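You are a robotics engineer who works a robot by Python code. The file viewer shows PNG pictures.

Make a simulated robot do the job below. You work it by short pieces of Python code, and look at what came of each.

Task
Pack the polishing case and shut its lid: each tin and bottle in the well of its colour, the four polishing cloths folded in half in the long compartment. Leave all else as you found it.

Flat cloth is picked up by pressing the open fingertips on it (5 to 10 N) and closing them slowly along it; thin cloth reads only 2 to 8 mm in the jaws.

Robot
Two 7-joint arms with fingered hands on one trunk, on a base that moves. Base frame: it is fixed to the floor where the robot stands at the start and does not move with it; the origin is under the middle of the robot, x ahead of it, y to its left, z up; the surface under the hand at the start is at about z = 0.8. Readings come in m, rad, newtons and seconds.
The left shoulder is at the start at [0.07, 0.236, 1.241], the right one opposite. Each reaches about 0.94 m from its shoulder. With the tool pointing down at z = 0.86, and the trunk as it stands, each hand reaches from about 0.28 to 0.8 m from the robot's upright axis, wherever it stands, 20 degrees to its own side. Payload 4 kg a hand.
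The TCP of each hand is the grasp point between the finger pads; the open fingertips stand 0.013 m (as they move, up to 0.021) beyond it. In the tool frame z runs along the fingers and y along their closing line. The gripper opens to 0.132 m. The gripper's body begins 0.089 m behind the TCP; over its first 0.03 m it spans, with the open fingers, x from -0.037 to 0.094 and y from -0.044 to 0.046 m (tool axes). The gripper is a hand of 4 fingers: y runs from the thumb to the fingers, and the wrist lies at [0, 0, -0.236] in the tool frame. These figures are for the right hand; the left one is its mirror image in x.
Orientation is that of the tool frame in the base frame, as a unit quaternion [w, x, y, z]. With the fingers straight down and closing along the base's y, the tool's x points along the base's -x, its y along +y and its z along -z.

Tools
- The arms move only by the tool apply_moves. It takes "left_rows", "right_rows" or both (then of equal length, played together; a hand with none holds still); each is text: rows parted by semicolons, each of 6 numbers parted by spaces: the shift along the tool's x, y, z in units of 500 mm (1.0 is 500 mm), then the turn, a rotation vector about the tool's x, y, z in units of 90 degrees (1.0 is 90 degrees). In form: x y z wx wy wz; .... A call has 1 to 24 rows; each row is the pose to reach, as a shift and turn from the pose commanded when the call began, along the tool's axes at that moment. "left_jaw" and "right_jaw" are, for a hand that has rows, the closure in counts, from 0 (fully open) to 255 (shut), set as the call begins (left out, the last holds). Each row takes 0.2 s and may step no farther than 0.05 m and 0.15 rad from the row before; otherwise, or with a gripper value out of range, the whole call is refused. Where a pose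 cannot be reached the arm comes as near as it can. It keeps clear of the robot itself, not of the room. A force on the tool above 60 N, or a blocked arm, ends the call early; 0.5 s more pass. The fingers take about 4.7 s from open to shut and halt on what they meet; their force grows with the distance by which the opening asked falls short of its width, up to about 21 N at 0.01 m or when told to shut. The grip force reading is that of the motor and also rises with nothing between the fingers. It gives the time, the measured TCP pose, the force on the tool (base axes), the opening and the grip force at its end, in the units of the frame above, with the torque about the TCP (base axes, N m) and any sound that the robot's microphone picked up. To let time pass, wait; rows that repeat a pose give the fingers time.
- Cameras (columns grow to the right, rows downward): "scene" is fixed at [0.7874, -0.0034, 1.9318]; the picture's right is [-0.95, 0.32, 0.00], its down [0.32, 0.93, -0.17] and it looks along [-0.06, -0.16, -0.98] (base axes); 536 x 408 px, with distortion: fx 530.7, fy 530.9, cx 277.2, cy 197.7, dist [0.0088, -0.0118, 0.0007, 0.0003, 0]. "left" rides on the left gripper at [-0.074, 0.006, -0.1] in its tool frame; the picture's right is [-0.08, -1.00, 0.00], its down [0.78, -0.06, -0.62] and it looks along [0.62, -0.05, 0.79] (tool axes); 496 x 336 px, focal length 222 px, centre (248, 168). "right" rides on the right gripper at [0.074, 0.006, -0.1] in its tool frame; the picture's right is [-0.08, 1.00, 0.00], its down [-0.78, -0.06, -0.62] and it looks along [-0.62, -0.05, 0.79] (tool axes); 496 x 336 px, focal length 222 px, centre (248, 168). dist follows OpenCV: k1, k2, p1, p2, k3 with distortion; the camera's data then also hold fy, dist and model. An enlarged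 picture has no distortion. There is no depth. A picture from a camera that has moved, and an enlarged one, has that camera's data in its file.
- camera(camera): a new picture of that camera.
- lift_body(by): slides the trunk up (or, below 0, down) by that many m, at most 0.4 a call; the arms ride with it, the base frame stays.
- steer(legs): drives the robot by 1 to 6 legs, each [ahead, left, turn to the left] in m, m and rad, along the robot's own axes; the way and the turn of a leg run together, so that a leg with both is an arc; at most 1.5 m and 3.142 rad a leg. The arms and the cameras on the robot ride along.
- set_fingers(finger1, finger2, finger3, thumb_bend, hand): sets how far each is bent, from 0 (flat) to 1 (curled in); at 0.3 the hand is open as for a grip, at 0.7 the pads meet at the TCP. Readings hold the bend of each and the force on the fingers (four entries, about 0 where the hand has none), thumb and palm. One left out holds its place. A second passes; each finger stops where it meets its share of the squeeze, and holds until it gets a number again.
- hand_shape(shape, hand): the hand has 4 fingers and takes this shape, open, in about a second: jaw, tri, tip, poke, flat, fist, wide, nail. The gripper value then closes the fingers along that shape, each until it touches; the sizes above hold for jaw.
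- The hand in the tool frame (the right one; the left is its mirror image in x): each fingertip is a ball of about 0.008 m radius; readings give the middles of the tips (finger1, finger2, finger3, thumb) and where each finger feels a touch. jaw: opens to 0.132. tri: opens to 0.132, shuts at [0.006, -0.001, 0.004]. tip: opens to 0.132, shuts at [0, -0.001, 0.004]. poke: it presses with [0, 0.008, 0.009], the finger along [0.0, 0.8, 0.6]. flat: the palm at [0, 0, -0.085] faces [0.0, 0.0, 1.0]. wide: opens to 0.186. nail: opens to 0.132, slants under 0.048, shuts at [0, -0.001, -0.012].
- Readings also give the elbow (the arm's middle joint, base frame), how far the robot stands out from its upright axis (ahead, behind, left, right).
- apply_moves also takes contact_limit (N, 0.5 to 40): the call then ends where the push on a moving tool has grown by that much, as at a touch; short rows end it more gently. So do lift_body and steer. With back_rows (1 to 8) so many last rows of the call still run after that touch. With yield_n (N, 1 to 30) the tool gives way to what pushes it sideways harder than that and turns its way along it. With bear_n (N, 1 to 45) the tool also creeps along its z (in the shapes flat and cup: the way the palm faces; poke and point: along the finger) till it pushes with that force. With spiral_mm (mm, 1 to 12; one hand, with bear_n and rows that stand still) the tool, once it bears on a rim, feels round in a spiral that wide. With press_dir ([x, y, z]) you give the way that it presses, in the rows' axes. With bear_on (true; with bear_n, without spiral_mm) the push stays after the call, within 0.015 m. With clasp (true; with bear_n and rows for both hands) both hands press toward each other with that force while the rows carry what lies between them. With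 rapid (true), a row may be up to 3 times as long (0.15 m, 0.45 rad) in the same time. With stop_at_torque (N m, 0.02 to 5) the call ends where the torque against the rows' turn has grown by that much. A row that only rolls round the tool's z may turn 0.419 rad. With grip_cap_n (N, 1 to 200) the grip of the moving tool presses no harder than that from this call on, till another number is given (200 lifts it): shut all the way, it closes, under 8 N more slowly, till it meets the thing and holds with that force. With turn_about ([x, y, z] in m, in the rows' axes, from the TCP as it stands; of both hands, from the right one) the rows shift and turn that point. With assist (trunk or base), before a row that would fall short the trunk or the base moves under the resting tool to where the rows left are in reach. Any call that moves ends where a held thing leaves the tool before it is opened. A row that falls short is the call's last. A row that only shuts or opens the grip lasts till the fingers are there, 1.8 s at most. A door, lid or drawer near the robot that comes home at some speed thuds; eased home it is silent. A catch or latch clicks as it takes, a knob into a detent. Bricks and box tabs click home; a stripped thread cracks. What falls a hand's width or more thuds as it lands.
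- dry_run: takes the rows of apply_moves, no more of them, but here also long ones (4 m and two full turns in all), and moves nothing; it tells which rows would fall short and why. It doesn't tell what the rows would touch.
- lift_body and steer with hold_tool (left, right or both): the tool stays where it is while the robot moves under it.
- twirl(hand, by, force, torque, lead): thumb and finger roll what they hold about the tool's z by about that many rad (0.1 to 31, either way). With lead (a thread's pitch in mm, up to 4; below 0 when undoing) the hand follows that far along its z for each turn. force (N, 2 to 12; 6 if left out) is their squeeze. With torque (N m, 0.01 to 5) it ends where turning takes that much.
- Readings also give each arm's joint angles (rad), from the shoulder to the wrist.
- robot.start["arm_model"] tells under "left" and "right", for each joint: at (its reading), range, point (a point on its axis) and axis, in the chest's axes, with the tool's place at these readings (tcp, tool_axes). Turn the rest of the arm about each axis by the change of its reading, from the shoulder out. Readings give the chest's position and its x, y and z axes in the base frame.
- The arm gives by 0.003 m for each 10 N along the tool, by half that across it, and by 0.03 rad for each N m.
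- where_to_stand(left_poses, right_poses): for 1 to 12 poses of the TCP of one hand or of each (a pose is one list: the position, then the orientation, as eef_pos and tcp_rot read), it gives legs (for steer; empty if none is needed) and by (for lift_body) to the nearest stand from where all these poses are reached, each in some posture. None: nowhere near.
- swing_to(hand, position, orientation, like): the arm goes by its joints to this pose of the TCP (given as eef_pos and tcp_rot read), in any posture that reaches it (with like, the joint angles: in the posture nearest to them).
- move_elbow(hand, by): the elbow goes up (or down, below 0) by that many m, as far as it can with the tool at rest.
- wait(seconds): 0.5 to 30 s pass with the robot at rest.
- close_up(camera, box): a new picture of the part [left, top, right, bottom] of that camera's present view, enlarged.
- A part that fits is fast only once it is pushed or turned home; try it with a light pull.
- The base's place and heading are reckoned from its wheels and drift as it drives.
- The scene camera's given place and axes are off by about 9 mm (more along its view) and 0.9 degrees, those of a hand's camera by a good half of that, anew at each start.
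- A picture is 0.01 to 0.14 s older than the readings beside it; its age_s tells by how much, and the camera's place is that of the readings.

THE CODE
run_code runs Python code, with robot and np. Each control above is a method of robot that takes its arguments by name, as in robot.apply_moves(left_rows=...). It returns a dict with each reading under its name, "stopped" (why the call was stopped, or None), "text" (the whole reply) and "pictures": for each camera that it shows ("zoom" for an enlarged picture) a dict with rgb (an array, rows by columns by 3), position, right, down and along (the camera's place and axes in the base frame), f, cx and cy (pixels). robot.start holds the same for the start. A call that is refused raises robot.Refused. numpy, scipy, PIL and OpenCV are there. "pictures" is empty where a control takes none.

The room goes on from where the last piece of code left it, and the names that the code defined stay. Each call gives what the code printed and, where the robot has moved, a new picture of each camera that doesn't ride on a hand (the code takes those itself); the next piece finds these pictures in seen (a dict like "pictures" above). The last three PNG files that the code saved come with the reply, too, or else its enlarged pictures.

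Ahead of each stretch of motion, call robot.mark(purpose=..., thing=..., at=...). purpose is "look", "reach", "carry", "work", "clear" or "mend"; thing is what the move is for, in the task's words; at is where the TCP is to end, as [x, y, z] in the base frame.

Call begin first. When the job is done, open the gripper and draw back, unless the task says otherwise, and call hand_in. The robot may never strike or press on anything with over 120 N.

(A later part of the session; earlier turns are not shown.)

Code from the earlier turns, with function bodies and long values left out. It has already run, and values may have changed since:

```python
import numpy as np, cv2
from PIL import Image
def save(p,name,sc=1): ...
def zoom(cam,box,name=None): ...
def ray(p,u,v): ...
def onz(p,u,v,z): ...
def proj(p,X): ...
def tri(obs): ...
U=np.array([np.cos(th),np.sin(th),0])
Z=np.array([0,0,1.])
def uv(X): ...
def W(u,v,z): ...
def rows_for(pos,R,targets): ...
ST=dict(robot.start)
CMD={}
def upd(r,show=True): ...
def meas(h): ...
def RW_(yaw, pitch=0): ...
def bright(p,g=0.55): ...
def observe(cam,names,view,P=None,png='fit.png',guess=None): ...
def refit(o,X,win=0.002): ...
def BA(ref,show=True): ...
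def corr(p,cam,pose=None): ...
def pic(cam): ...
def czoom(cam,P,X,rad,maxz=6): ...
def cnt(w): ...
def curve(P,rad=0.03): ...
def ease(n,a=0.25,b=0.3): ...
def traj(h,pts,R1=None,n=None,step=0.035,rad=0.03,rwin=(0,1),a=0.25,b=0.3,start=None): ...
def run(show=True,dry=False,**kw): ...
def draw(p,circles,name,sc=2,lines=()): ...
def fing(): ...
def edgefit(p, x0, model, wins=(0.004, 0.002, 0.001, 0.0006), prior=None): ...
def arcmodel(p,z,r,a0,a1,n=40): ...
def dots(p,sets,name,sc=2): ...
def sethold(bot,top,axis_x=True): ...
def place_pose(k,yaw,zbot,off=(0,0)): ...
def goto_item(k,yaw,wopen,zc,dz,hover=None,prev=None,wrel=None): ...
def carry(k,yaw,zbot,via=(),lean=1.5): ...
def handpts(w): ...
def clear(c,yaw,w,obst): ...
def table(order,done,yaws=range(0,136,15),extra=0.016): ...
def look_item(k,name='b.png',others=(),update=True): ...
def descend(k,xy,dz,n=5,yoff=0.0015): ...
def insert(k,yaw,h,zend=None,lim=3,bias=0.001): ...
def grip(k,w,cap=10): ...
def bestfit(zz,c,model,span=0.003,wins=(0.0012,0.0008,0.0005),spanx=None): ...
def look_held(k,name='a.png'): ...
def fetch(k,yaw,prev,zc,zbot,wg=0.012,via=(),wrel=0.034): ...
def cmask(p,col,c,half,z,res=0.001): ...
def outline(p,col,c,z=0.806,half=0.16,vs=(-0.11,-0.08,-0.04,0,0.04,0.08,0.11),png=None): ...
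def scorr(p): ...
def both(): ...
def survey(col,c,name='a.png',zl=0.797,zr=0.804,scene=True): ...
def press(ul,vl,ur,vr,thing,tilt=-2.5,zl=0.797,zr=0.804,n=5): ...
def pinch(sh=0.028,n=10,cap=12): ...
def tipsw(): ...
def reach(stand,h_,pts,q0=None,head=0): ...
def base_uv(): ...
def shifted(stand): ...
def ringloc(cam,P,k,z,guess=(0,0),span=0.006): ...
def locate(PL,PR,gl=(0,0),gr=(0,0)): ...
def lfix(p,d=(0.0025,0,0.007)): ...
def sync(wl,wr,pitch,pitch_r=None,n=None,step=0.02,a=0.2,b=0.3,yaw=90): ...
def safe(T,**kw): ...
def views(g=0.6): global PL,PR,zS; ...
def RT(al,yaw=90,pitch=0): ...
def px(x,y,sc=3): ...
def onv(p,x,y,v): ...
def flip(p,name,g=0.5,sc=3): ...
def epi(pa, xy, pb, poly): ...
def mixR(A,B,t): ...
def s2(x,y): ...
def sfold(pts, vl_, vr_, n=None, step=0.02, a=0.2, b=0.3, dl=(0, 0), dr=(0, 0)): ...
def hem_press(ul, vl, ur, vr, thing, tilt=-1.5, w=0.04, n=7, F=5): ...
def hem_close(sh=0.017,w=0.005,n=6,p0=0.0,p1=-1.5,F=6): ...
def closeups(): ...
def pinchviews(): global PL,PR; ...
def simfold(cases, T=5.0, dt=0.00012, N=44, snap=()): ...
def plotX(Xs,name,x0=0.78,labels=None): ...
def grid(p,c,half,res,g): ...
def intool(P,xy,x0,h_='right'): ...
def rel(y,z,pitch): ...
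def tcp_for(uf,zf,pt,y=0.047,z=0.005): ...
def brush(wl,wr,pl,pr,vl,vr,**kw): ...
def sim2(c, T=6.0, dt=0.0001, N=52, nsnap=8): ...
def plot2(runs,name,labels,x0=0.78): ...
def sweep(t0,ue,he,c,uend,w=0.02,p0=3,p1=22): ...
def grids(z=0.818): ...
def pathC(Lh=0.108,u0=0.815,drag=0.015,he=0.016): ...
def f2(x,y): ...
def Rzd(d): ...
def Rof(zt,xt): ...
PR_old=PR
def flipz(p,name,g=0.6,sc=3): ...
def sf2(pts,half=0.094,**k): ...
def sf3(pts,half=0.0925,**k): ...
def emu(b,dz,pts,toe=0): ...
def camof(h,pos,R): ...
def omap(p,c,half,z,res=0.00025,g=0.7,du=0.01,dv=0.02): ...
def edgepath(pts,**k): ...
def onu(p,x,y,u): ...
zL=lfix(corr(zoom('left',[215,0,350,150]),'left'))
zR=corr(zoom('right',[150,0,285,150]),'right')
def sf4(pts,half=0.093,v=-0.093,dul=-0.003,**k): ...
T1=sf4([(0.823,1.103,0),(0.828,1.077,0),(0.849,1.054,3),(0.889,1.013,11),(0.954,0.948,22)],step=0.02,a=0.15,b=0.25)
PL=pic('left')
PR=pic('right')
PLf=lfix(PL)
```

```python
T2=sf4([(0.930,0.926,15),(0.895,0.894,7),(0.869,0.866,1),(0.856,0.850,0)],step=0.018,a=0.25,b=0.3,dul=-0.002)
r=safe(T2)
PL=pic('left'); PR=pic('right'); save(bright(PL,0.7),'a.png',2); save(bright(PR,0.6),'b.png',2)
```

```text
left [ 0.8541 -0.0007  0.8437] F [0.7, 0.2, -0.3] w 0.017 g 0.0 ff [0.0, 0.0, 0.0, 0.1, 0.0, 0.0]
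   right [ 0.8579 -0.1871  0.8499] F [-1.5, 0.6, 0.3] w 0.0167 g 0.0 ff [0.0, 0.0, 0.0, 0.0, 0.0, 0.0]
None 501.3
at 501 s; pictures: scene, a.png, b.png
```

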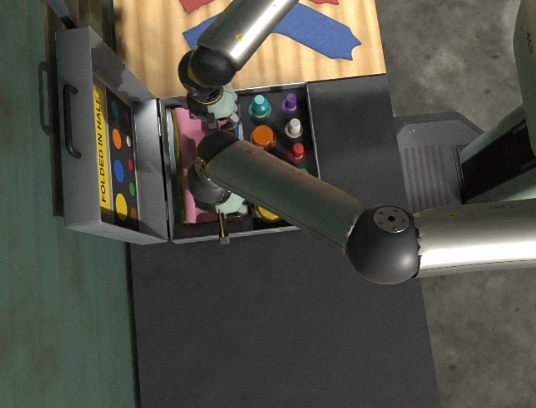

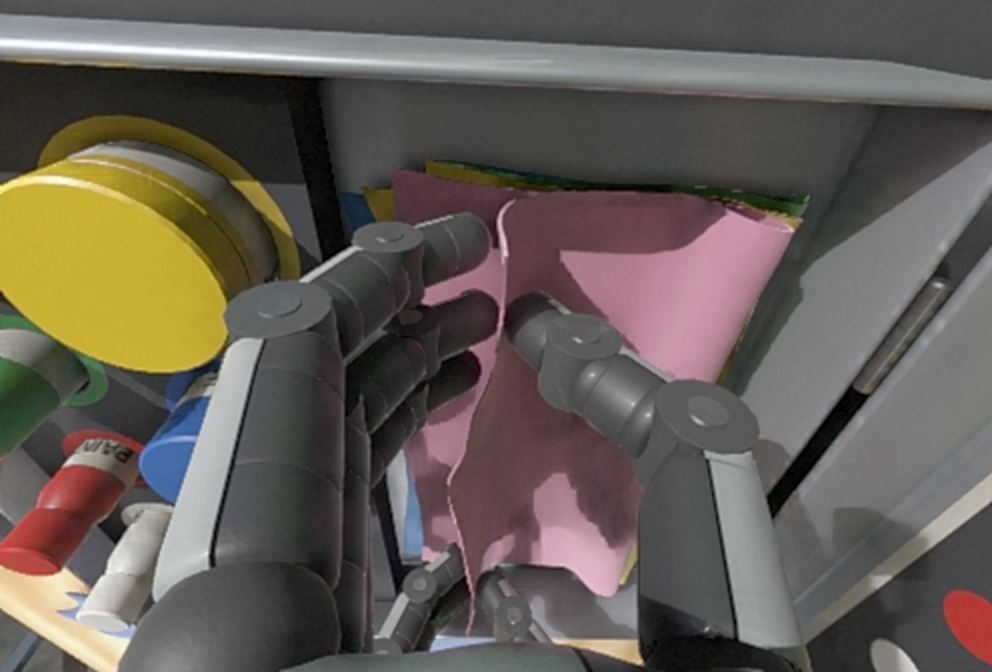

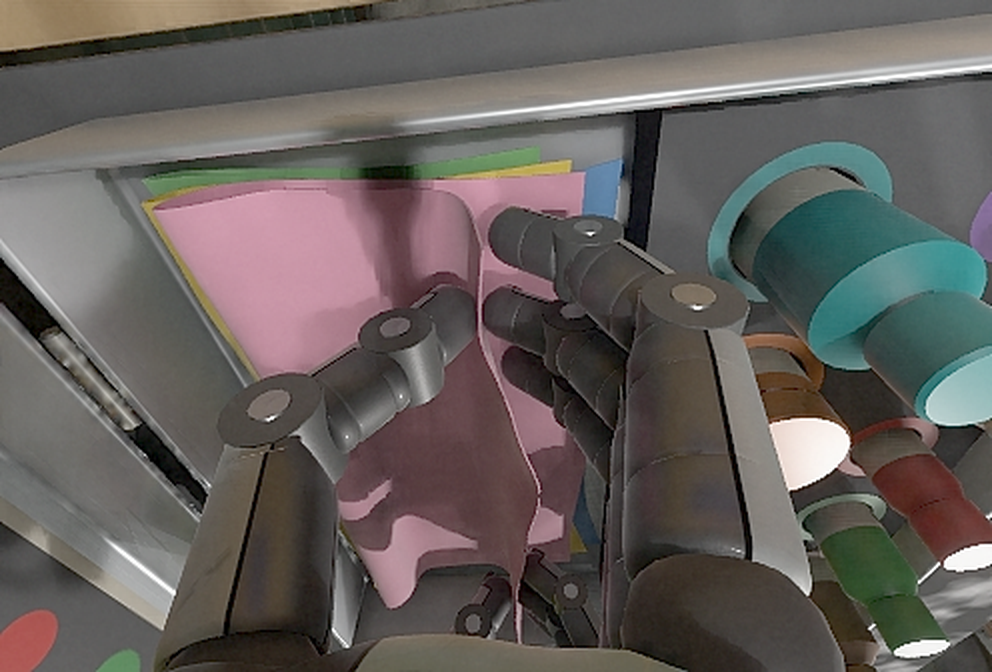

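```python
PLf=lfix(PL)
print([uv(onz(PLf,*s2(*q),0.828)).round(3) for q in[(793,230),(718,378)]],[uv(onz(PR,*s2(*q),0.828)).round(3) for q in[(154,210),(255,375)]])
robot.mark(purpose='clear',thing='pink polishing cloth',at=list(W(0.847,-0.186,0.95)))
Ta=sync([(0.846,0.0,0.844)],[(0.849,-0.186,0.851)],[8],n=4,a=0.1,b=0.3)
sv=dict(CMD); CMD['left']=Ta['left'][-1]; CMD['right']=Ta['right'][-1]
Tb=sync([(0.840,0.0,0.872),(0.843,0.0,0.953)],[(0.843,-0.186,0.879),(0.845,-0.186,0.96)],[8,8],n=7,a=0.35,b=0.3)
CMD.update(sv)
T={h:Ta[h]+Tb[h] for h in Ta}
r=safe(T,left_jaw=cnt(0.028),right_jaw=cnt(0.028))
PL=pic('left'); PR=pic('right'); save(bright(PL,0.7),'b.png',2); save(bright(PR,0.6),'c.png',2); grids(0.821)
```

```text
[array([0.944, 0.025, 0.828]), array([ 0.944, -0.036,  0.828])] [array([ 0.952, -0.22 ,  0.828]), array([ 0.949, -0.153,  0.828])]
   left [ 0.8438 -0.0012  0.9533] F [0.5, 0.4, -0.2] w 0.0274 g 0.1 ff [0.1, 0.0, 0.0, 0.1, 0.0, 0.0]
   right [ 0.8462 -0.1871  0.9601] F [-1.5, 0.7, 0.1] w 0.0273 g 0.1 ff [0.0, 0.0, 0.0, 0.0, 0.1, 0.0]
None 504.1
at 504 s; pictures: scene, b.png, c.png, a.png
```

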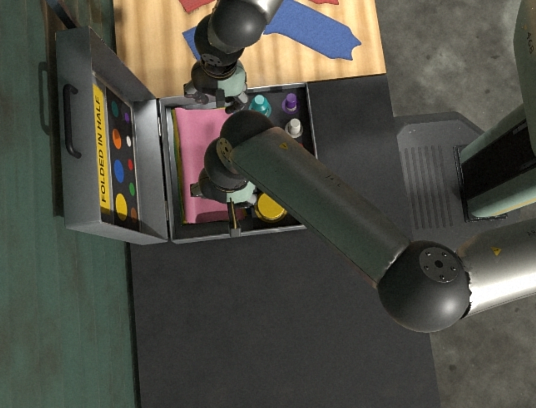

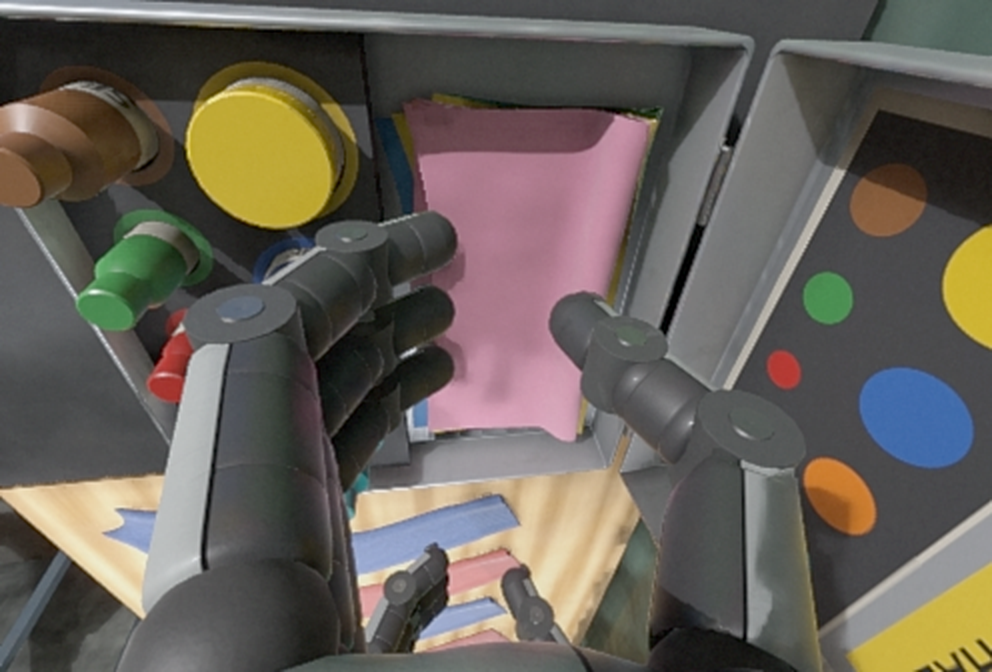

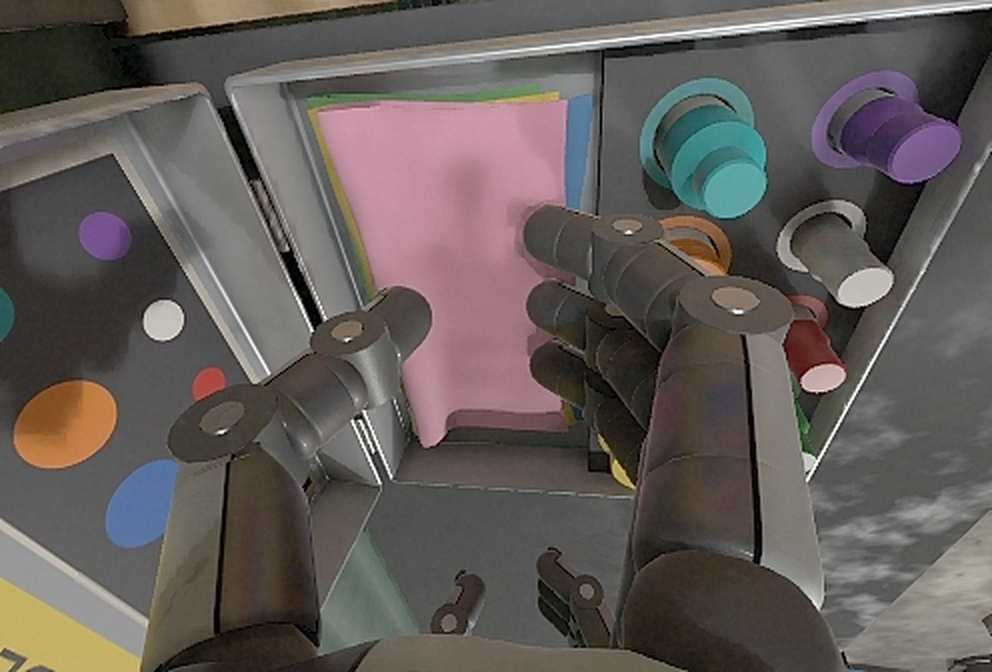

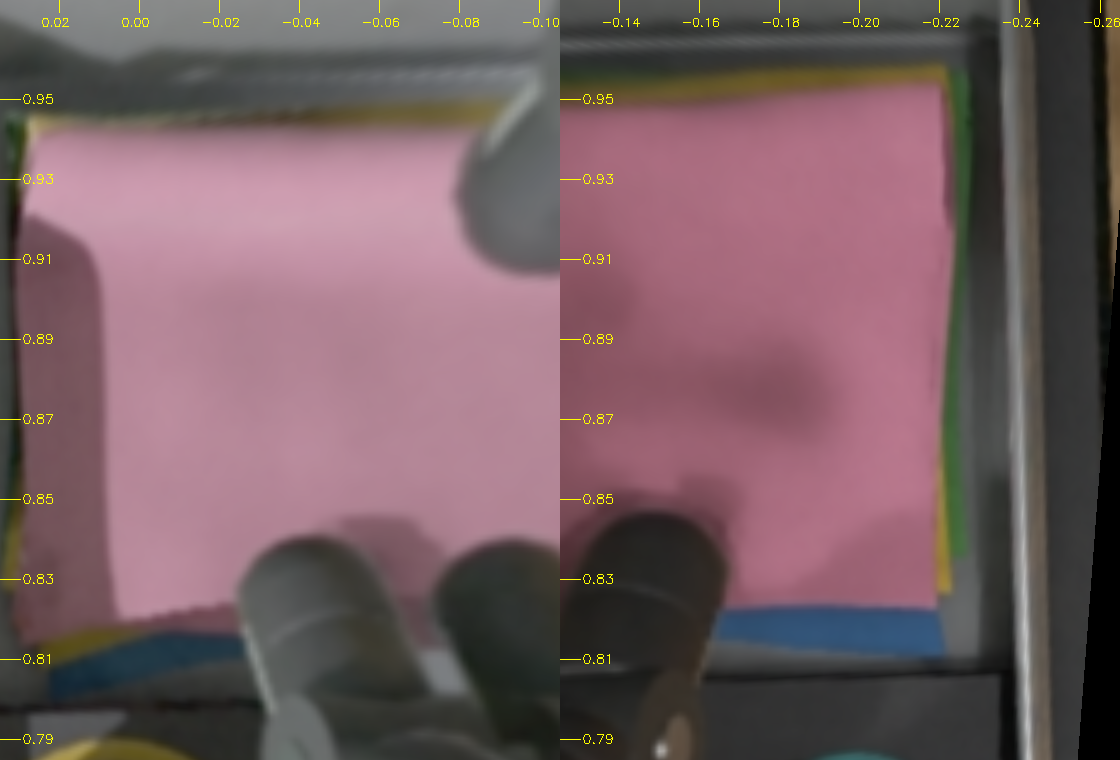

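```python
zH=scorr(zoom('scene',[40,70,140,175])); save(bright(zH,0.6),'a.png',2)
zA=scorr(zoom('scene',[30,15,200,260])); save(bright(zA,0.6),'b.png',2)
im=Image.fromarray(bright(PR_old,0.6)['rgb']).rotate(180).crop((280,170,496,260)).resize((216*6,90*6),Image.BICUBIC); im.save('c.png')
print(zH['rgb'].shape,zA['rgb'].shape)
```

```text
(408, 536, 3) (408, 536, 3)
at 504 s; pictures: a.png, b.png, c.png
```

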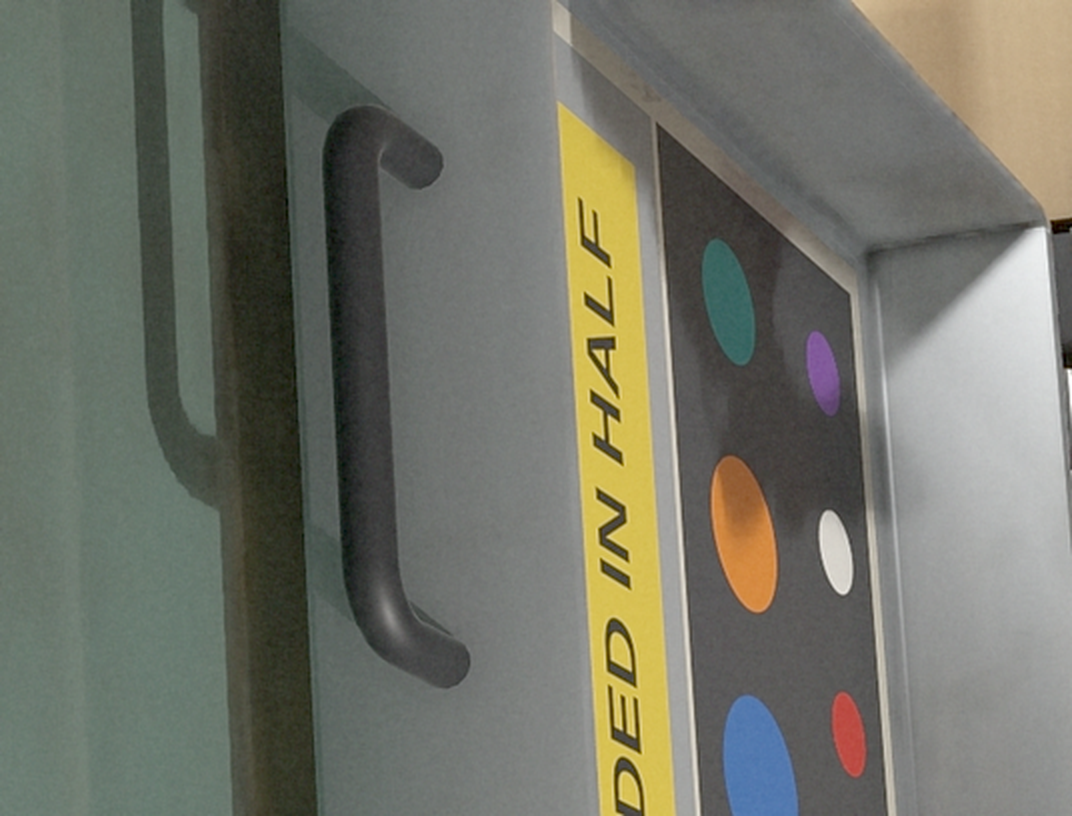

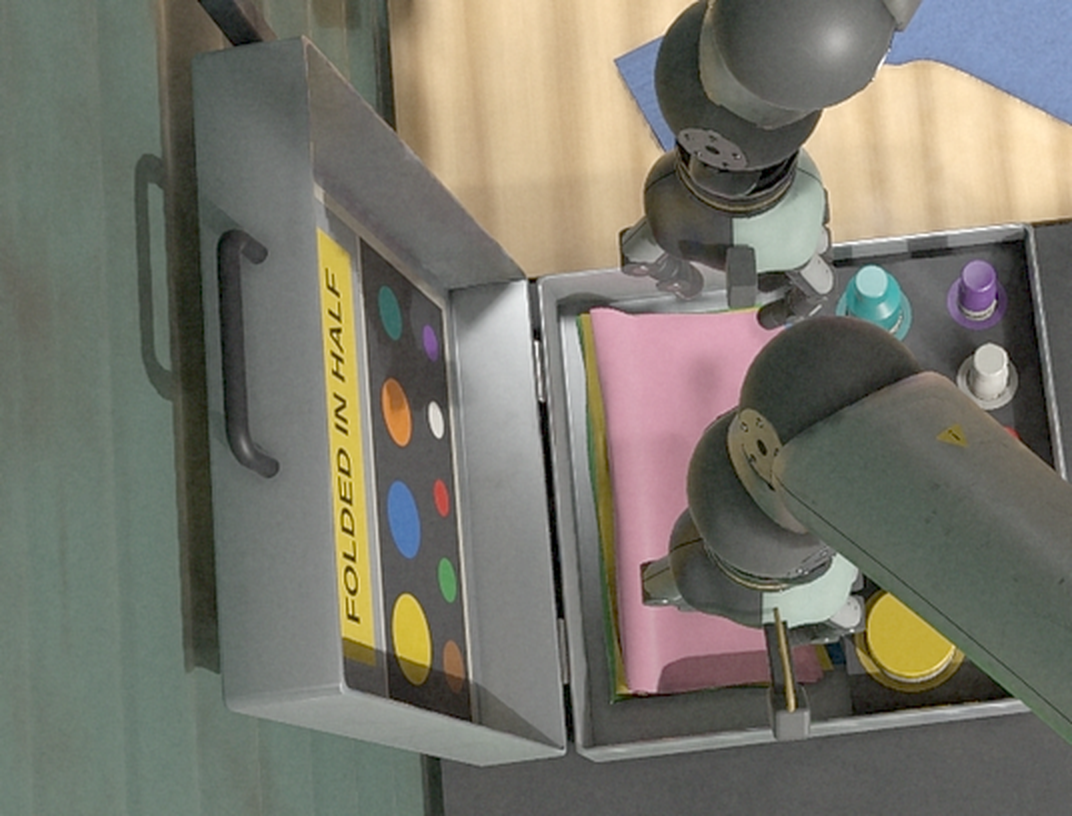

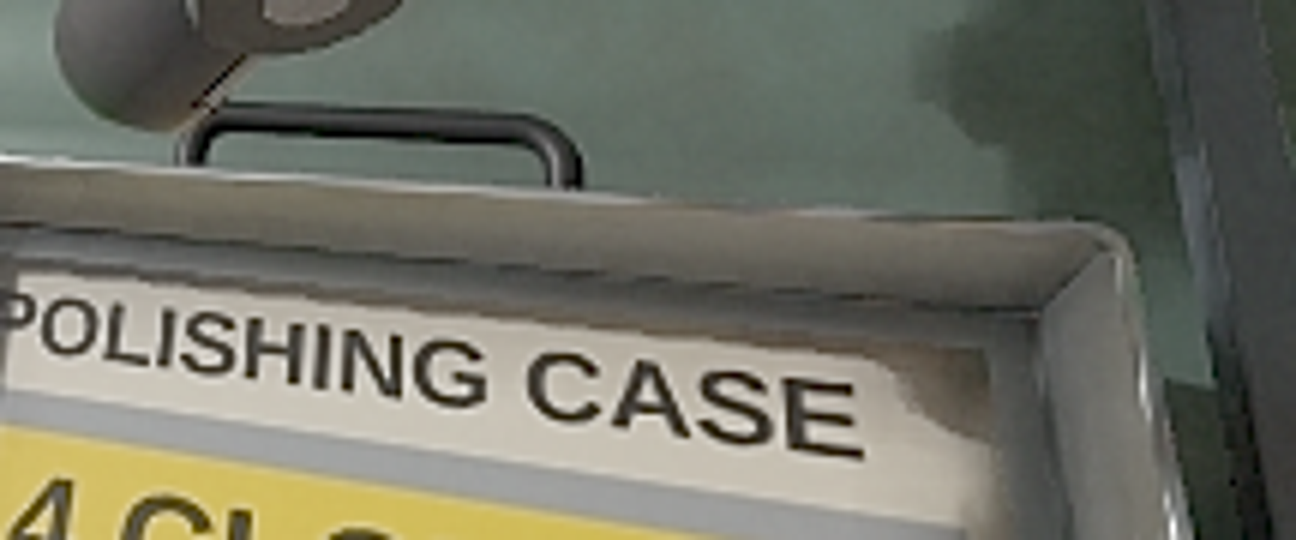

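```python
Po=dict(PR_old); Po['position']=PR_old['position']+W(0.004,-0.002,0)
def pc(x,y): return (495-(280+x/6-0.42),335-(170+y/6-0.42))
X,e=tri([(zA,*s2(305,38)),(Po,*pc(1127,226))]); print('rim corner right',uv(X),e); zr_=X[2]
print('rim corner left',uv(onz(zA,*s2(342,692),zr_)))
print('bar',epi(Po,pc(380,122),zH,[s2(352,170),s2(372,570)]),epi(Po,pc(480,127),zH,[s2(352,170),s2(372,570)]),epi(Po,pc(260,116),zH,[s2(352,170),s2(372,570)]))
print('bend R',uv(tri([(zH,*s2(362,130)),(Po,*pc(556,140))])[0]),'bend L',uv(tri([(zH,*s2(385,622)),(Po,*pc(202,126))])[0]))
for z_ in(zr_-0.007,zr_-0.003): print('back corners',uv(onz(zA,*s2(191,60),z_)),uv(onz(zA,*s2(225,707),z_)),'feet',uv(onz(zH,*s2(422,165),z_)),uv(onz(zH,*s2(447,662),z_)))
print('hinge',uv(onz(zA,*s2(540,370),0.85)),uv(onz(zA,*s2(563,650),0.85)))
print('case corners',[uv(onz(zA,*s2(*q),0.85)).round(3) for q in[(537,279),(578,752),(1028,226)]])
print('lid bottom rim corners',[uv(onz(zA,*s2(*q),0.853)).round(3) for q in[(528,280),(566,752)]])
o,d=ray(zH,*s2(335,370)); o2,d2=ray(zH,*s2(390,370)); print('bar dia',np.linalg.norm(d/np.linalg.norm(d)-d2/np.linalg.norm(d2))*0.83)
PLf=lfix(PL)
print('now: hinge L',uv(onz(PLf,*s2(715,185),0.85)),uv(onz(PLf,*s2(622,450),0.85)),'R',uv(onz(PR,*s2(268,215),0.85)),uv(onz(PR,*s2(368,445),0.85)))
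print('now corners',uv(onz(PLf,*s2(754,40),0.85)),uv(onz(PR,*s2(226,80),0.85)))
```

```text
rim corner right [ 1.0062 -0.2722  1.1739] [0.0021, 0.0021]
rim corner left [1.0077 0.0369 1.1739]
bar (array([ 1.0366, -0.1236,  1.2015]), np.float64(0.0)) (array([ 1.0366, -0.15  ,  1.2013]), np.float64(0.0003)) (array([ 1.0366, -0.0897,  1.2016]), np.float64(0.0002))
bend R [ 1.0358 -0.1669  1.1974] bend L [ 1.0368 -0.071   1.1971]
back corners [ 1.0624 -0.269   1.1669] [1.0611 0.0364 1.1669] feet [ 1.0357 -0.17    1.1669] [ 1.0361 -0.0692  1.1669]
back corners [ 1.0609 -0.2668  1.1709] [1.0595 0.0371 1.1709] feet [ 1.0343 -0.1683  1.1709] [ 1.0347 -0.068   1.1709]
hinge [ 0.9736 -0.2088  0.85  ] [ 0.9735 -0.0271  0.85  ]
case corners [array([ 0.971, -0.27 ,  0.85 ]), array([0.969, 0.037, 0.85 ]), array([ 0.652, -0.269,  0.85 ])]
lid bottom rim corners [array([ 0.976, -0.269,  0.853]), array([0.976, 0.037, 0.853])]
bar dia 0.009481244877870961
now: hinge L [0.9749 0.0042 0.85  ] [ 0.9815 -0.2161  0.85  ] R [ 0.9839 -0.1757  0.85  ] [0.979  0.0219 0.85  ]
now corners [0.9675 0.0669 0.85  ] [ 0.9771 -0.2404  0.85  ]
at 504 s; pictures: none, as the robot has not moved
```

```python
a_=uv(onz(zH,*s2(422,165),1.169)); b_=uv(onz(zH,*s2(292,55),1.165)); dh=(b_-a_)[:2]; dh/=np.linalg.norm(dh); print('light dir',dh)
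B=np.array([1.0368,-0.071]); o,d=ray(zH,*s2(178,468)); o,d=uv(o),uv(d)
t=np.linalg.solve(np.array([d[:2],-dh]).T,B-o[:2]); print('shadow on wall',o+t[0]*d)
HU,HZ,VB=0.977,0.851,-0.083
def bar(thd,r=0.352,nn=0.026):
    t=np.radians(thd); return np.array([HU-r*np.cos(t)+nn*np.sin(t),VB,HZ+r*np.sin(t)+nn*np.cos(t)])
print(bar(96),bar(84),bar(0))
LOFF=np.array([-0.002,0,-0.007])
def hold(thd,p,yz,toe=0):
    R=Rzd(-toe)@RW_(90,p); return (W(*(bar(thd)+LOFF))-R@np.array([0,yz[0],yz[1]]),R)
for dz in(0,0.06,0.12):
  for toe in(0,12):
    P_=[(W(0.92,-0.06,1.16),RW_(90,40)),hold(96,58,(-0.03,0.02)),hold(96,58,(-0.03,0.005)),hold(90,42,(-0.03,0.003)),hold(85,24,(-0.03,0.0)),hold(81,22,(0,-0.011)),hold(60,28,(0,-0.011),toe*0.3),hold(40,38,(0,-0.011),toe*0.6),hold(20,48,(0,-0.011),toe),hold(0,55,(0,-0.011),toe)]
    P_=[(p-Z*dz,R) for p,R in P_]
    Q=[(W(0.72,-0.33,1.02-dz),RW_(90,5))]+[(W(0.62,-0.40,1.03-dz),RW_(90,5))]*9
    t=robot.dry_run(left_rows=rows_for(*CMD['left'],P_),right_rows=rows_for(*CMD['right'],Q))['text']
    print(dz,toe,t.split('\nleft fingertips')[0][:420])
```

```text
light dir [ 0.6822 -0.7311]
shadow on wall [ 1.0401 -0.0746  1.2759]
[ 1.0397 -0.083   1.1984] [ 0.9661 -0.083   1.2038] [ 0.625 -0.083  0.877]
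0 0 left hand would fall short: row 10 (row 10: the arm would meet the robot's body; short by 0.077 m and 0.07 rad; another posture of the arm reaches the last pose; with assist the robot looks for a place from which the rows are in reach)
0 12 left hand would fall short: row 10 (row 10: the arm would meet the robot's body; short by 0.051 m and 0.052 rad; another posture of the arm reaches the last pose; with assist the robot looks for a place from which the rows are in reach)
0.06 0 left hand would fall short: row 10 (row 10: the arm would meet the robot's body; short by 0.09 m and 0.105 rad; another posture of the arm reaches the last pose; with assist the robot looks for a place from which the rows are in reach)
0.06 12 left hand would fall short: row 10 (row 10: the arm would meet the robot's body; short by 0.055 m and 0.052 rad; another posture of the arm reaches the last pose; with assist the robot looks for a place from which the rows are in reach)
0.12 0 left hand would fall short: row 10 (row 10: the arm would meet the robot's body; short by 0.094 m and 0.105 rad; another posture of the arm reaches the last pose; with assist the robot looks for a place from which the rows are in reach)
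0.12 12 left hand would fall short: row 10 (row 10: joint 3, 5 at its end (1 is at the shoulder); short by 0.041 m and 0.052 rad; another posture of the arm reaches the last pose; with assist the robot looks for a place from which the rows are in reach)
at 504 s; pictures: scene
```

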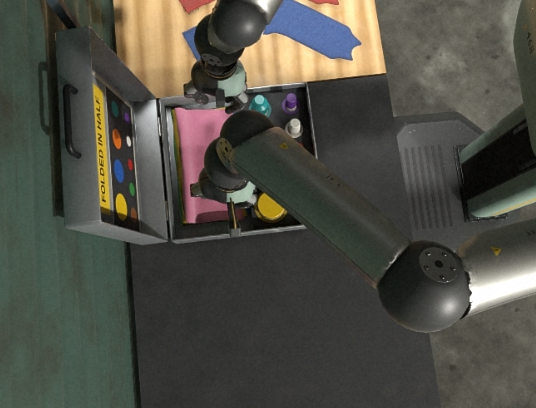

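```python
def lidtest(h,dz,pe,toe,db=0,vb=-0.083):
    s_=1 if h=='left' else -1
    def hd(thd,p,yz,to=0):
        R=Rzd(-s_*to)@RW_(90,p); b=bar(thd); b[1]=vb; return (W(*(b+(LOFF if h=='left' else 0)))-R@np.array([0,yz[0],yz[1]])-Z*dz+U*db,R)
    P_=[(W(0.92+db,vb+s_*0.03,1.16-dz),RW_(90,40)),hd(96,58,(-0.03,0.02)),hd(96,58,(-0.03,0.005)),hd(90,42,(-0.03,0.003)),hd(85,24,(-0.03,0.0)),hd(81,22,(0,-0.011))]
    for t in(0.25,0.5,0.75,0.9,1): P_.append(hd(81*(1-t),22+(pe-22)*t,(0,-0.011),toe*t))
    o='right' if h=='left' else 'left'
    Q=[(W(0.72,-0.1-s_*0.23,1.02-dz),RW_(90,5))]+[(W(0.62,-0.1-s_*0.32,1.03-dz),RW_(90,5))]*(len(P_)-1)
    t=robot.dry_run(**{h+'_rows':rows_for(*CMD[h],P_),o+'_rows':rows_for(*CMD[o],Q)})['text']
    return 'OK' if t.startswith('every') else ' | '.join(l[:l.find('rad')+3].replace(' hand would fall short','').replace(' at its end (1 is at the shoulder)','') for l in t.split('\n') if 'fall short' in l)
for h in('left','right'):
  for dz in(0,0.1):
    for pe,toe in((35,0),(42,0),(42,12),(50,12),(50,20),(50,28)):
        print(h,dz,pe,toe,lidtest(h,dz,pe,toe,vb=-0.083 if h=='left' else -0.095))
```

```text
left 0 35 0 OK
left 0 42 0 OK
left 0 42 12 OK
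left 0 50 12 left: row 11 (row 11: the arm would meet the robot's body; short by 0.012 m and 0.017 rad
left 0 50 20 OK
left 0 50 28 OK
left 0.1 35 0 OK
left 0.1 42 0 OK
left 0.1 42 12 OK
left 0.1 50 12 OK
left 0.1 50 20 OK
left 0.1 50 28 OK
right 0 35 0 OK
right 0 42 0 OK
right 0 42 12 OK
right 0 50 12 OK
right 0 50 20 OK
right 0 50 28 OK
right 0.1 35 0 OK
right 0.1 42 0 OK
right 0.1 42 12 OK
right 0.1 50 12 OK
right 0.1 50 20 OK
right 0.1 50 28 OK
at 504 s; pictures: scene
```

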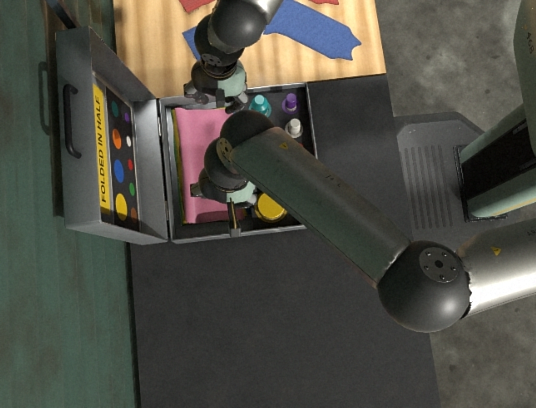

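```python
for pe,toe in((48,0),(50,0),(50,6),(55,6),(55,10),(60,12)):
    print(pe,toe,lidtest('right',0,pe,toe,vb=-0.092))
# the closed fingers' joints in the tool frame, from the right camera (x of finger 1 = +0.023, thumb x = 0)
PRr=pic('right'); p_,R_=meas('right')
def onx(P,x,y,x0):
    o,d=ray(P,x,y); o=R_.T@(o-p_); d=R_.T@d; return (o+d*(x0-o[0])/d[0]).round(4)
print('DIP f1',onx(PRr,*s2(628,226),0.032),'PIP f1',onx(PRr,*s2(735,297),0.033),'thumb DIP',onx(PRr,*s2(347,330),0.009),'thumb MP',onx(PRr,*s2(220,417),0.011),ST['right_fingertips'])
print('closed: DIP f1',onx(PRr,*s2(589,226),0.032),'PIP f1',onx(PRr,*s2(692,292),0.033),'thumb DIP',onx(PRr,*s2(394,327),0.009),'thumb MP',onx(PRr,*s2(268,404),0.011))
```

```text
48 0 right: row 11 (row 11: the arm would meet the robot's body; short by 0.025 m and 0.017 rad
50 0 right: row 11 (row 11: the arm would meet the robot's body; short by 0.05 m and 0.052 rad
50 6 right: row 11 (row 11: the arm would meet the robot's body; short by 0.034 m and 0.035 rad
55 6 right: row 10, 11 (row 10: the arm would meet the robot's body; short by 0.025 m and 0.035 rad
55 10 right: row 10, 11 (row 10: the arm would meet the robot's body; short by 0.009 m and 0.017 rad
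60 12 right: row 10, 11 (row 10: the arm would meet the robot's body; short by 0.034 m and 0.052 rad
DIP f1 [ 0.032   0.0387 -0.0117] PIP f1 [ 0.033   0.0486 -0.0438] thumb DIP [ 0.009  -0.0316 -0.0127] thumb MP [ 0.011  -0.0492 -0.0434] [[0.0234, 0.0221, 0.0052], [0.0008, 0.0218, 0.0057], [-0.0228, 0.0215, 0.0047], [0.0, -0.0236, 0.0043]]
closed: DIP f1 [ 0.032   0.0303 -0.0103] PIP f1 [ 0.033   0.0425 -0.0415] thumb DIP [ 0.009  -0.0192 -0.0126] thumb MP [ 0.011  -0.0403 -0.0404]
at 504 s; pictures: scene
```

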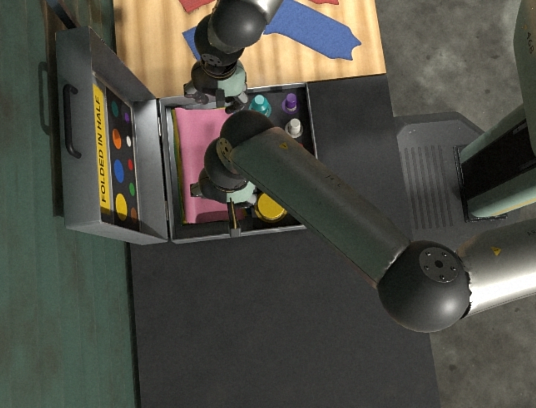

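```python
print(lidtest('right',0,45,10,vb=-0.092))
VB=-0.092
robot.mark(purpose='reach',thing='lid of the polishing case',at=list(W(1.01,VB,1.225)))
r=upd(robot.set_fingers(finger1=0.33,finger2=0.33,finger3=0.33,thumb_bend=0.70,hand='right'),False); print(r['right_fingertips'])
TH=np.array(r['right_fingertips'][3]); Rh=RW_(90,56)
pre=uv(W(*(bar(96)+[-0.025,0,0.028]))-Rh@TH); print(pre)
TR=traj('right',[(0.875,-0.135,1.13),(0.955,-0.098,1.205),pre],Rh,rad=0.05,step=0.035,a=0.25,b=0.4)
TL=traj('left',[(0.78,0.10,1.02),(0.62,0.22,1.05)],RW_(90,5),n=len(TR),rad=0.05)
for p,R in TR:
    tips=[uv(p+R@np.array(t)) for t in r['right_fingertips']]
    assert all(t[0]<0.98+0.1*(t[2]-0.85)-0.015 or t[2]>1.195 for t in tips),tips
print(len(TR))
r=safe(dict(left=TL,right=TR),left_jaw=cnt(0.09)); tipsw(); print(r['chest position'])
PR=pic('right'); PL=pic('left'); save(bright(PR,0.6),'a.png',2); save(bright(PL,0.6),'b.png',2)
zH2=scorr(zoom('scene',[30,50,150,175])); save(bright(zH2,0.6),'c.png',2)
```

```text
OK
[[0.0227, 0.0608, 0.0056], [-0.0002, 0.0611, 0.0056], [-0.023, 0.0602, 0.0058], [-0.0003, -0.0108, 0.0037]]
[ 1.0055 -0.0923  1.2195]
15
   left [0.6214 0.2189 1.0498] F [0.5, 0.4, -0.2] w 0.09 g 0.0 ff [0.1, 0.0, 0.1, 0.0, 0.1, 0.0]
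   right [ 1.0066 -0.0935  1.2192] F [-1.2, 0.9, 0.8] w 0.0674 g 0.1 ff [0.1, 0.0, 0.0, 0.0, 0.0, 0.1]
None 509.5
left finger2 [0.5688 0.2178 1.0387] thumb [0.677  0.2187 1.0508]
right finger2 [ 0.9732 -0.0934  1.1589] thumb [ 1.0157 -0.0931  1.2261]
[0.1761, -0.1412, 1.2349]
at 509 s; pictures: scene, a.png, b.png, c.png
```

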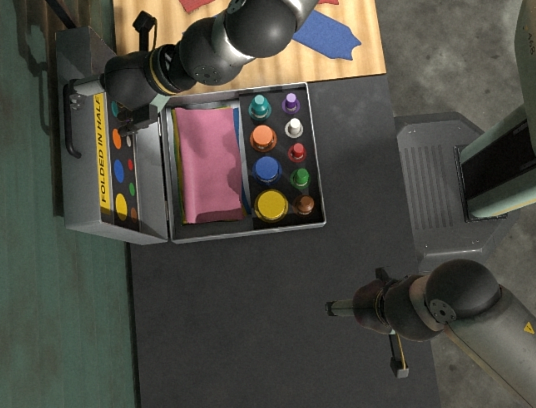

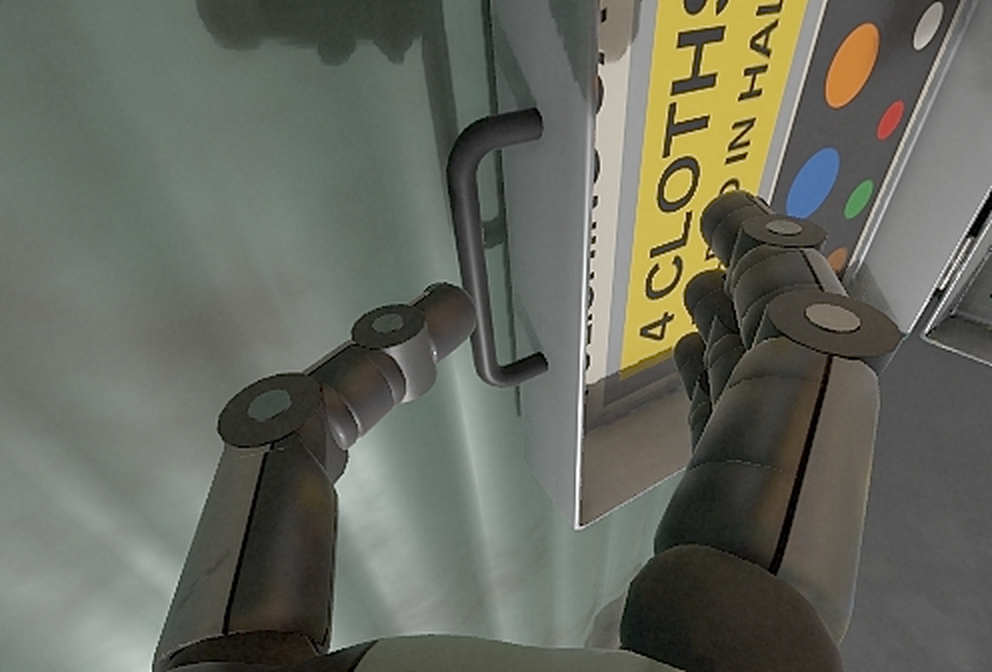

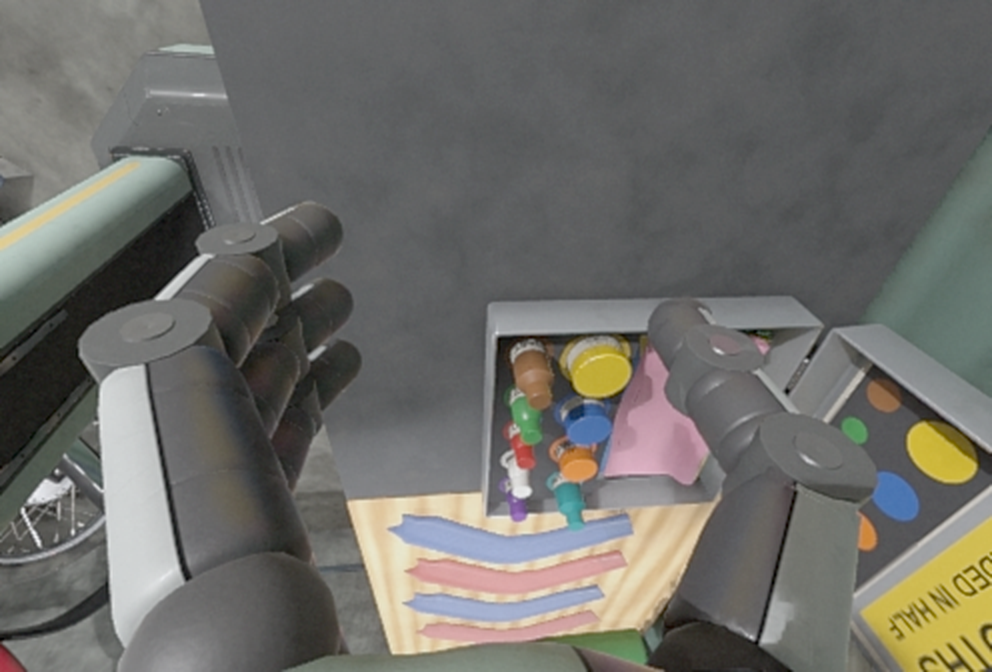

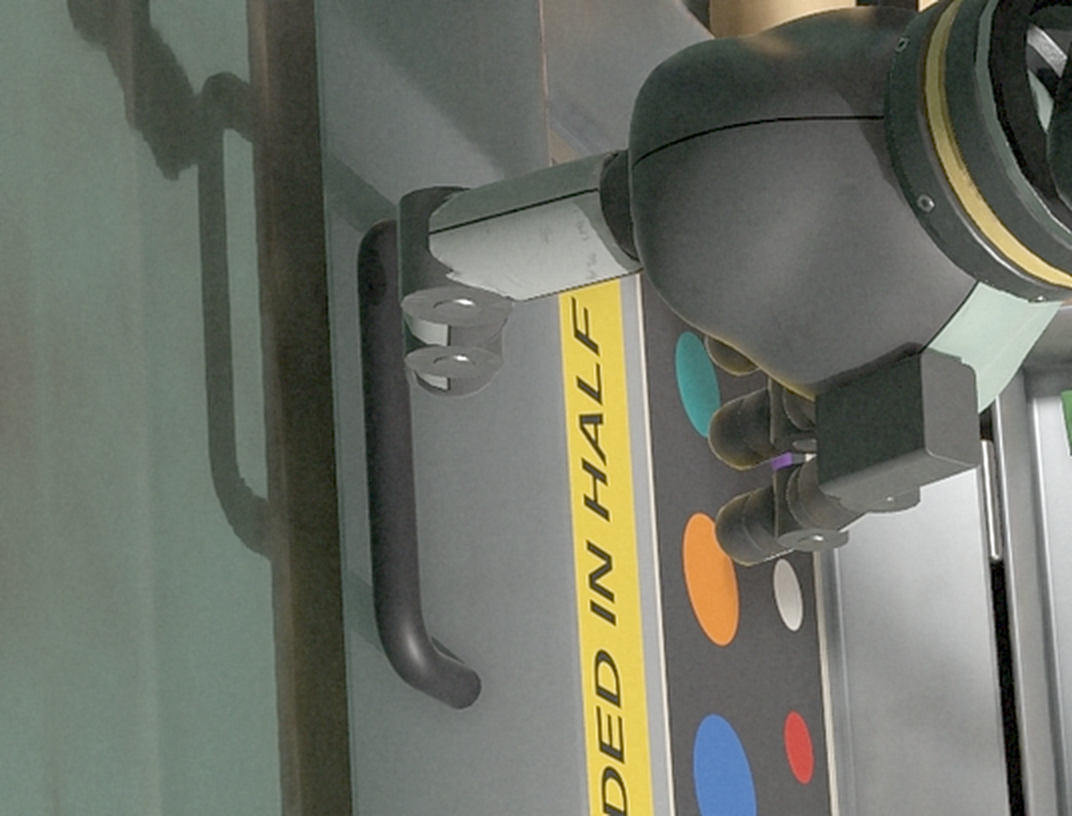

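```python
def sh(p,du=0.004,dv=0.030):
    q=dict(p); q['position']=p['position']+W(du,dv,0); return q
zHs=sh(zH); zAs=sh(zA)
for n_,a,b in (('bend R',(362,130),(470,141)),('bend L',(385,622),(492,376)),('foot R',(422,165),(535,123)),('foot L',(447,662),(542,363))):
    X,e=tri([(zHs,*s2(*a)),(PR,*s2(*b))]); print(n_,uv(X),e)
X,e=tri([(zAs,*s2(342,692)),(PR,*s2(579,527))]); print('rim L',uv(X),e)
X,e=tri([(zAs,*s2(225,707)),(PR,*s2(525,458))]); print('back L',uv(X),e)
X,e=tri([(zHs,*s2(205,478)),(PR,*s2(490,232))]); print('shadow',uv(X),e)
print('bar',epi(PR,s2(472,260),zHs,[s2(352,170),s2(372,570)]))
# the thumb as the scene camera sees it
p_,R_=meas('right'); zs=sh(zH2); print(2*proj(zs,np.array([p_+R_@np.array([-0.009,-0.0192,-0.0126]),p_+R_@np.array([-0.011,-0.0403,-0.0404])])))
zB=corr(zoom('right',[200,40,320,200]),'right'); save(bright(zB,0.6),'a.png',2)
```

```text
bend R [ 1.0396 -0.1346  1.1957] [0.0013, 0.0013]
bend L [ 1.0387 -0.0378  1.198 ] [0.0015, 0.0015]
foot R [ 1.0366 -0.1361  1.1727] [0.0015, 0.0015]
foot L [ 1.0351 -0.0356  1.1742] [0.0026, 0.0026]
rim L [1.0087 0.0676 1.172 ] [0.0035, 0.0035]
back L [1.0626 0.0675 1.1678] [0.0021, 0.0021]
shadow [ 1.0839 -0.0805  1.1653] [0.0017, 0.0017]
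bar (array([ 1.0419, -0.0922,  1.198 ]), np.float64(0.0001))
[[475.5025 369.8058]
 [472.1509 317.5865]]
at 509 s; pictures: a.png
```

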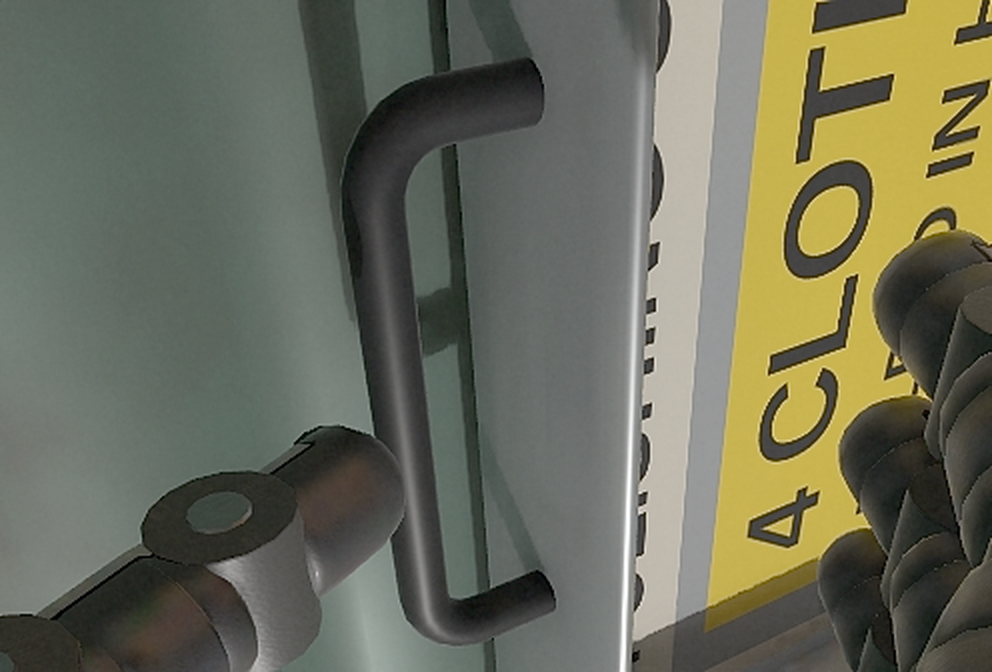

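```python
HU,HZ,VB=0.979,0.851,-0.088
def bar(thd,r=0.3525,nn=0.0268):
    t=np.radians(thd); return np.array([HU-r*np.cos(t)+nn*np.sin(t),VB,HZ+r*np.sin(t)+nn*np.cos(t)])
print(bar(95.4))
def thumb_at(P,p): R=RW_(90,p); return (W(*P)-R@TH,R)
b0=bar(95.4)
way=[b0+[-0.004,0,0.022],b0+[0.018,0,0.015],b0+[0.018,0,-0.002],bar(92.5)+[0.0145,0,-0.002]]
T=dict(right=traj('right',[uv(thumb_at(w,56)[0]) for w in way],RW_(90,56),n=11,rad=0.008,a=0.2,b=0.3))
for p,R in T['right']: print((uv(p+R@TH)-b0).round(3),end=' ')
f0=np.array(ST['right_ft_force'])
robot.mark(purpose='work',thing='lid of the polishing case',at=list(T['right'][-1][0]))
r=safe(T); print('dF',uv(np.array(r['right_ft_force'])-f0)); print([l for l in r['text'].split('\n') if not any(l.startswith(k+':') for k in r.keys())])
PR=pic('right'); save(bright(PR,0.6),'a.png',2)
zA2=scorr(zoom('scene',[30,15,340,260])); save(bright(zA2,0.6),'b.png',2)
```

```text
[ 1.0389 -0.088   1.1994]
[-0.022 -0.004  0.026] [-0.016 -0.002  0.025] [-0.007 -0.001  0.023] [ 0.002 -0.     0.02 ] [ 0.011 -0.     0.017] [ 0.017 -0.     0.011] [0.017 0.    0.002] [ 0.009  0.    -0.001] [ 0.002 -0.    -0.   ] [-0.002 -0.     0.   ] [-0.003 -0.     0.001]    left [0.6216 0.2189 1.0497] F [0.7, 0.3, -0.2] w 0.09 g 0.1 ff [0.1, 0.1, 0.1, 0.0, 0.1, 0.0]
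   right [ 1.0283 -0.0902  1.1935] F [0.9, 0.5, 2.4] w 0.06 g 1.4 ff [0.0, 0.1, 0.0, 0.0, 2.3, 0.1]
None 512.2
dF [2.1373 0.0454 1.6   ]
[]
at 512 s; pictures: scene, a.png, b.png
```

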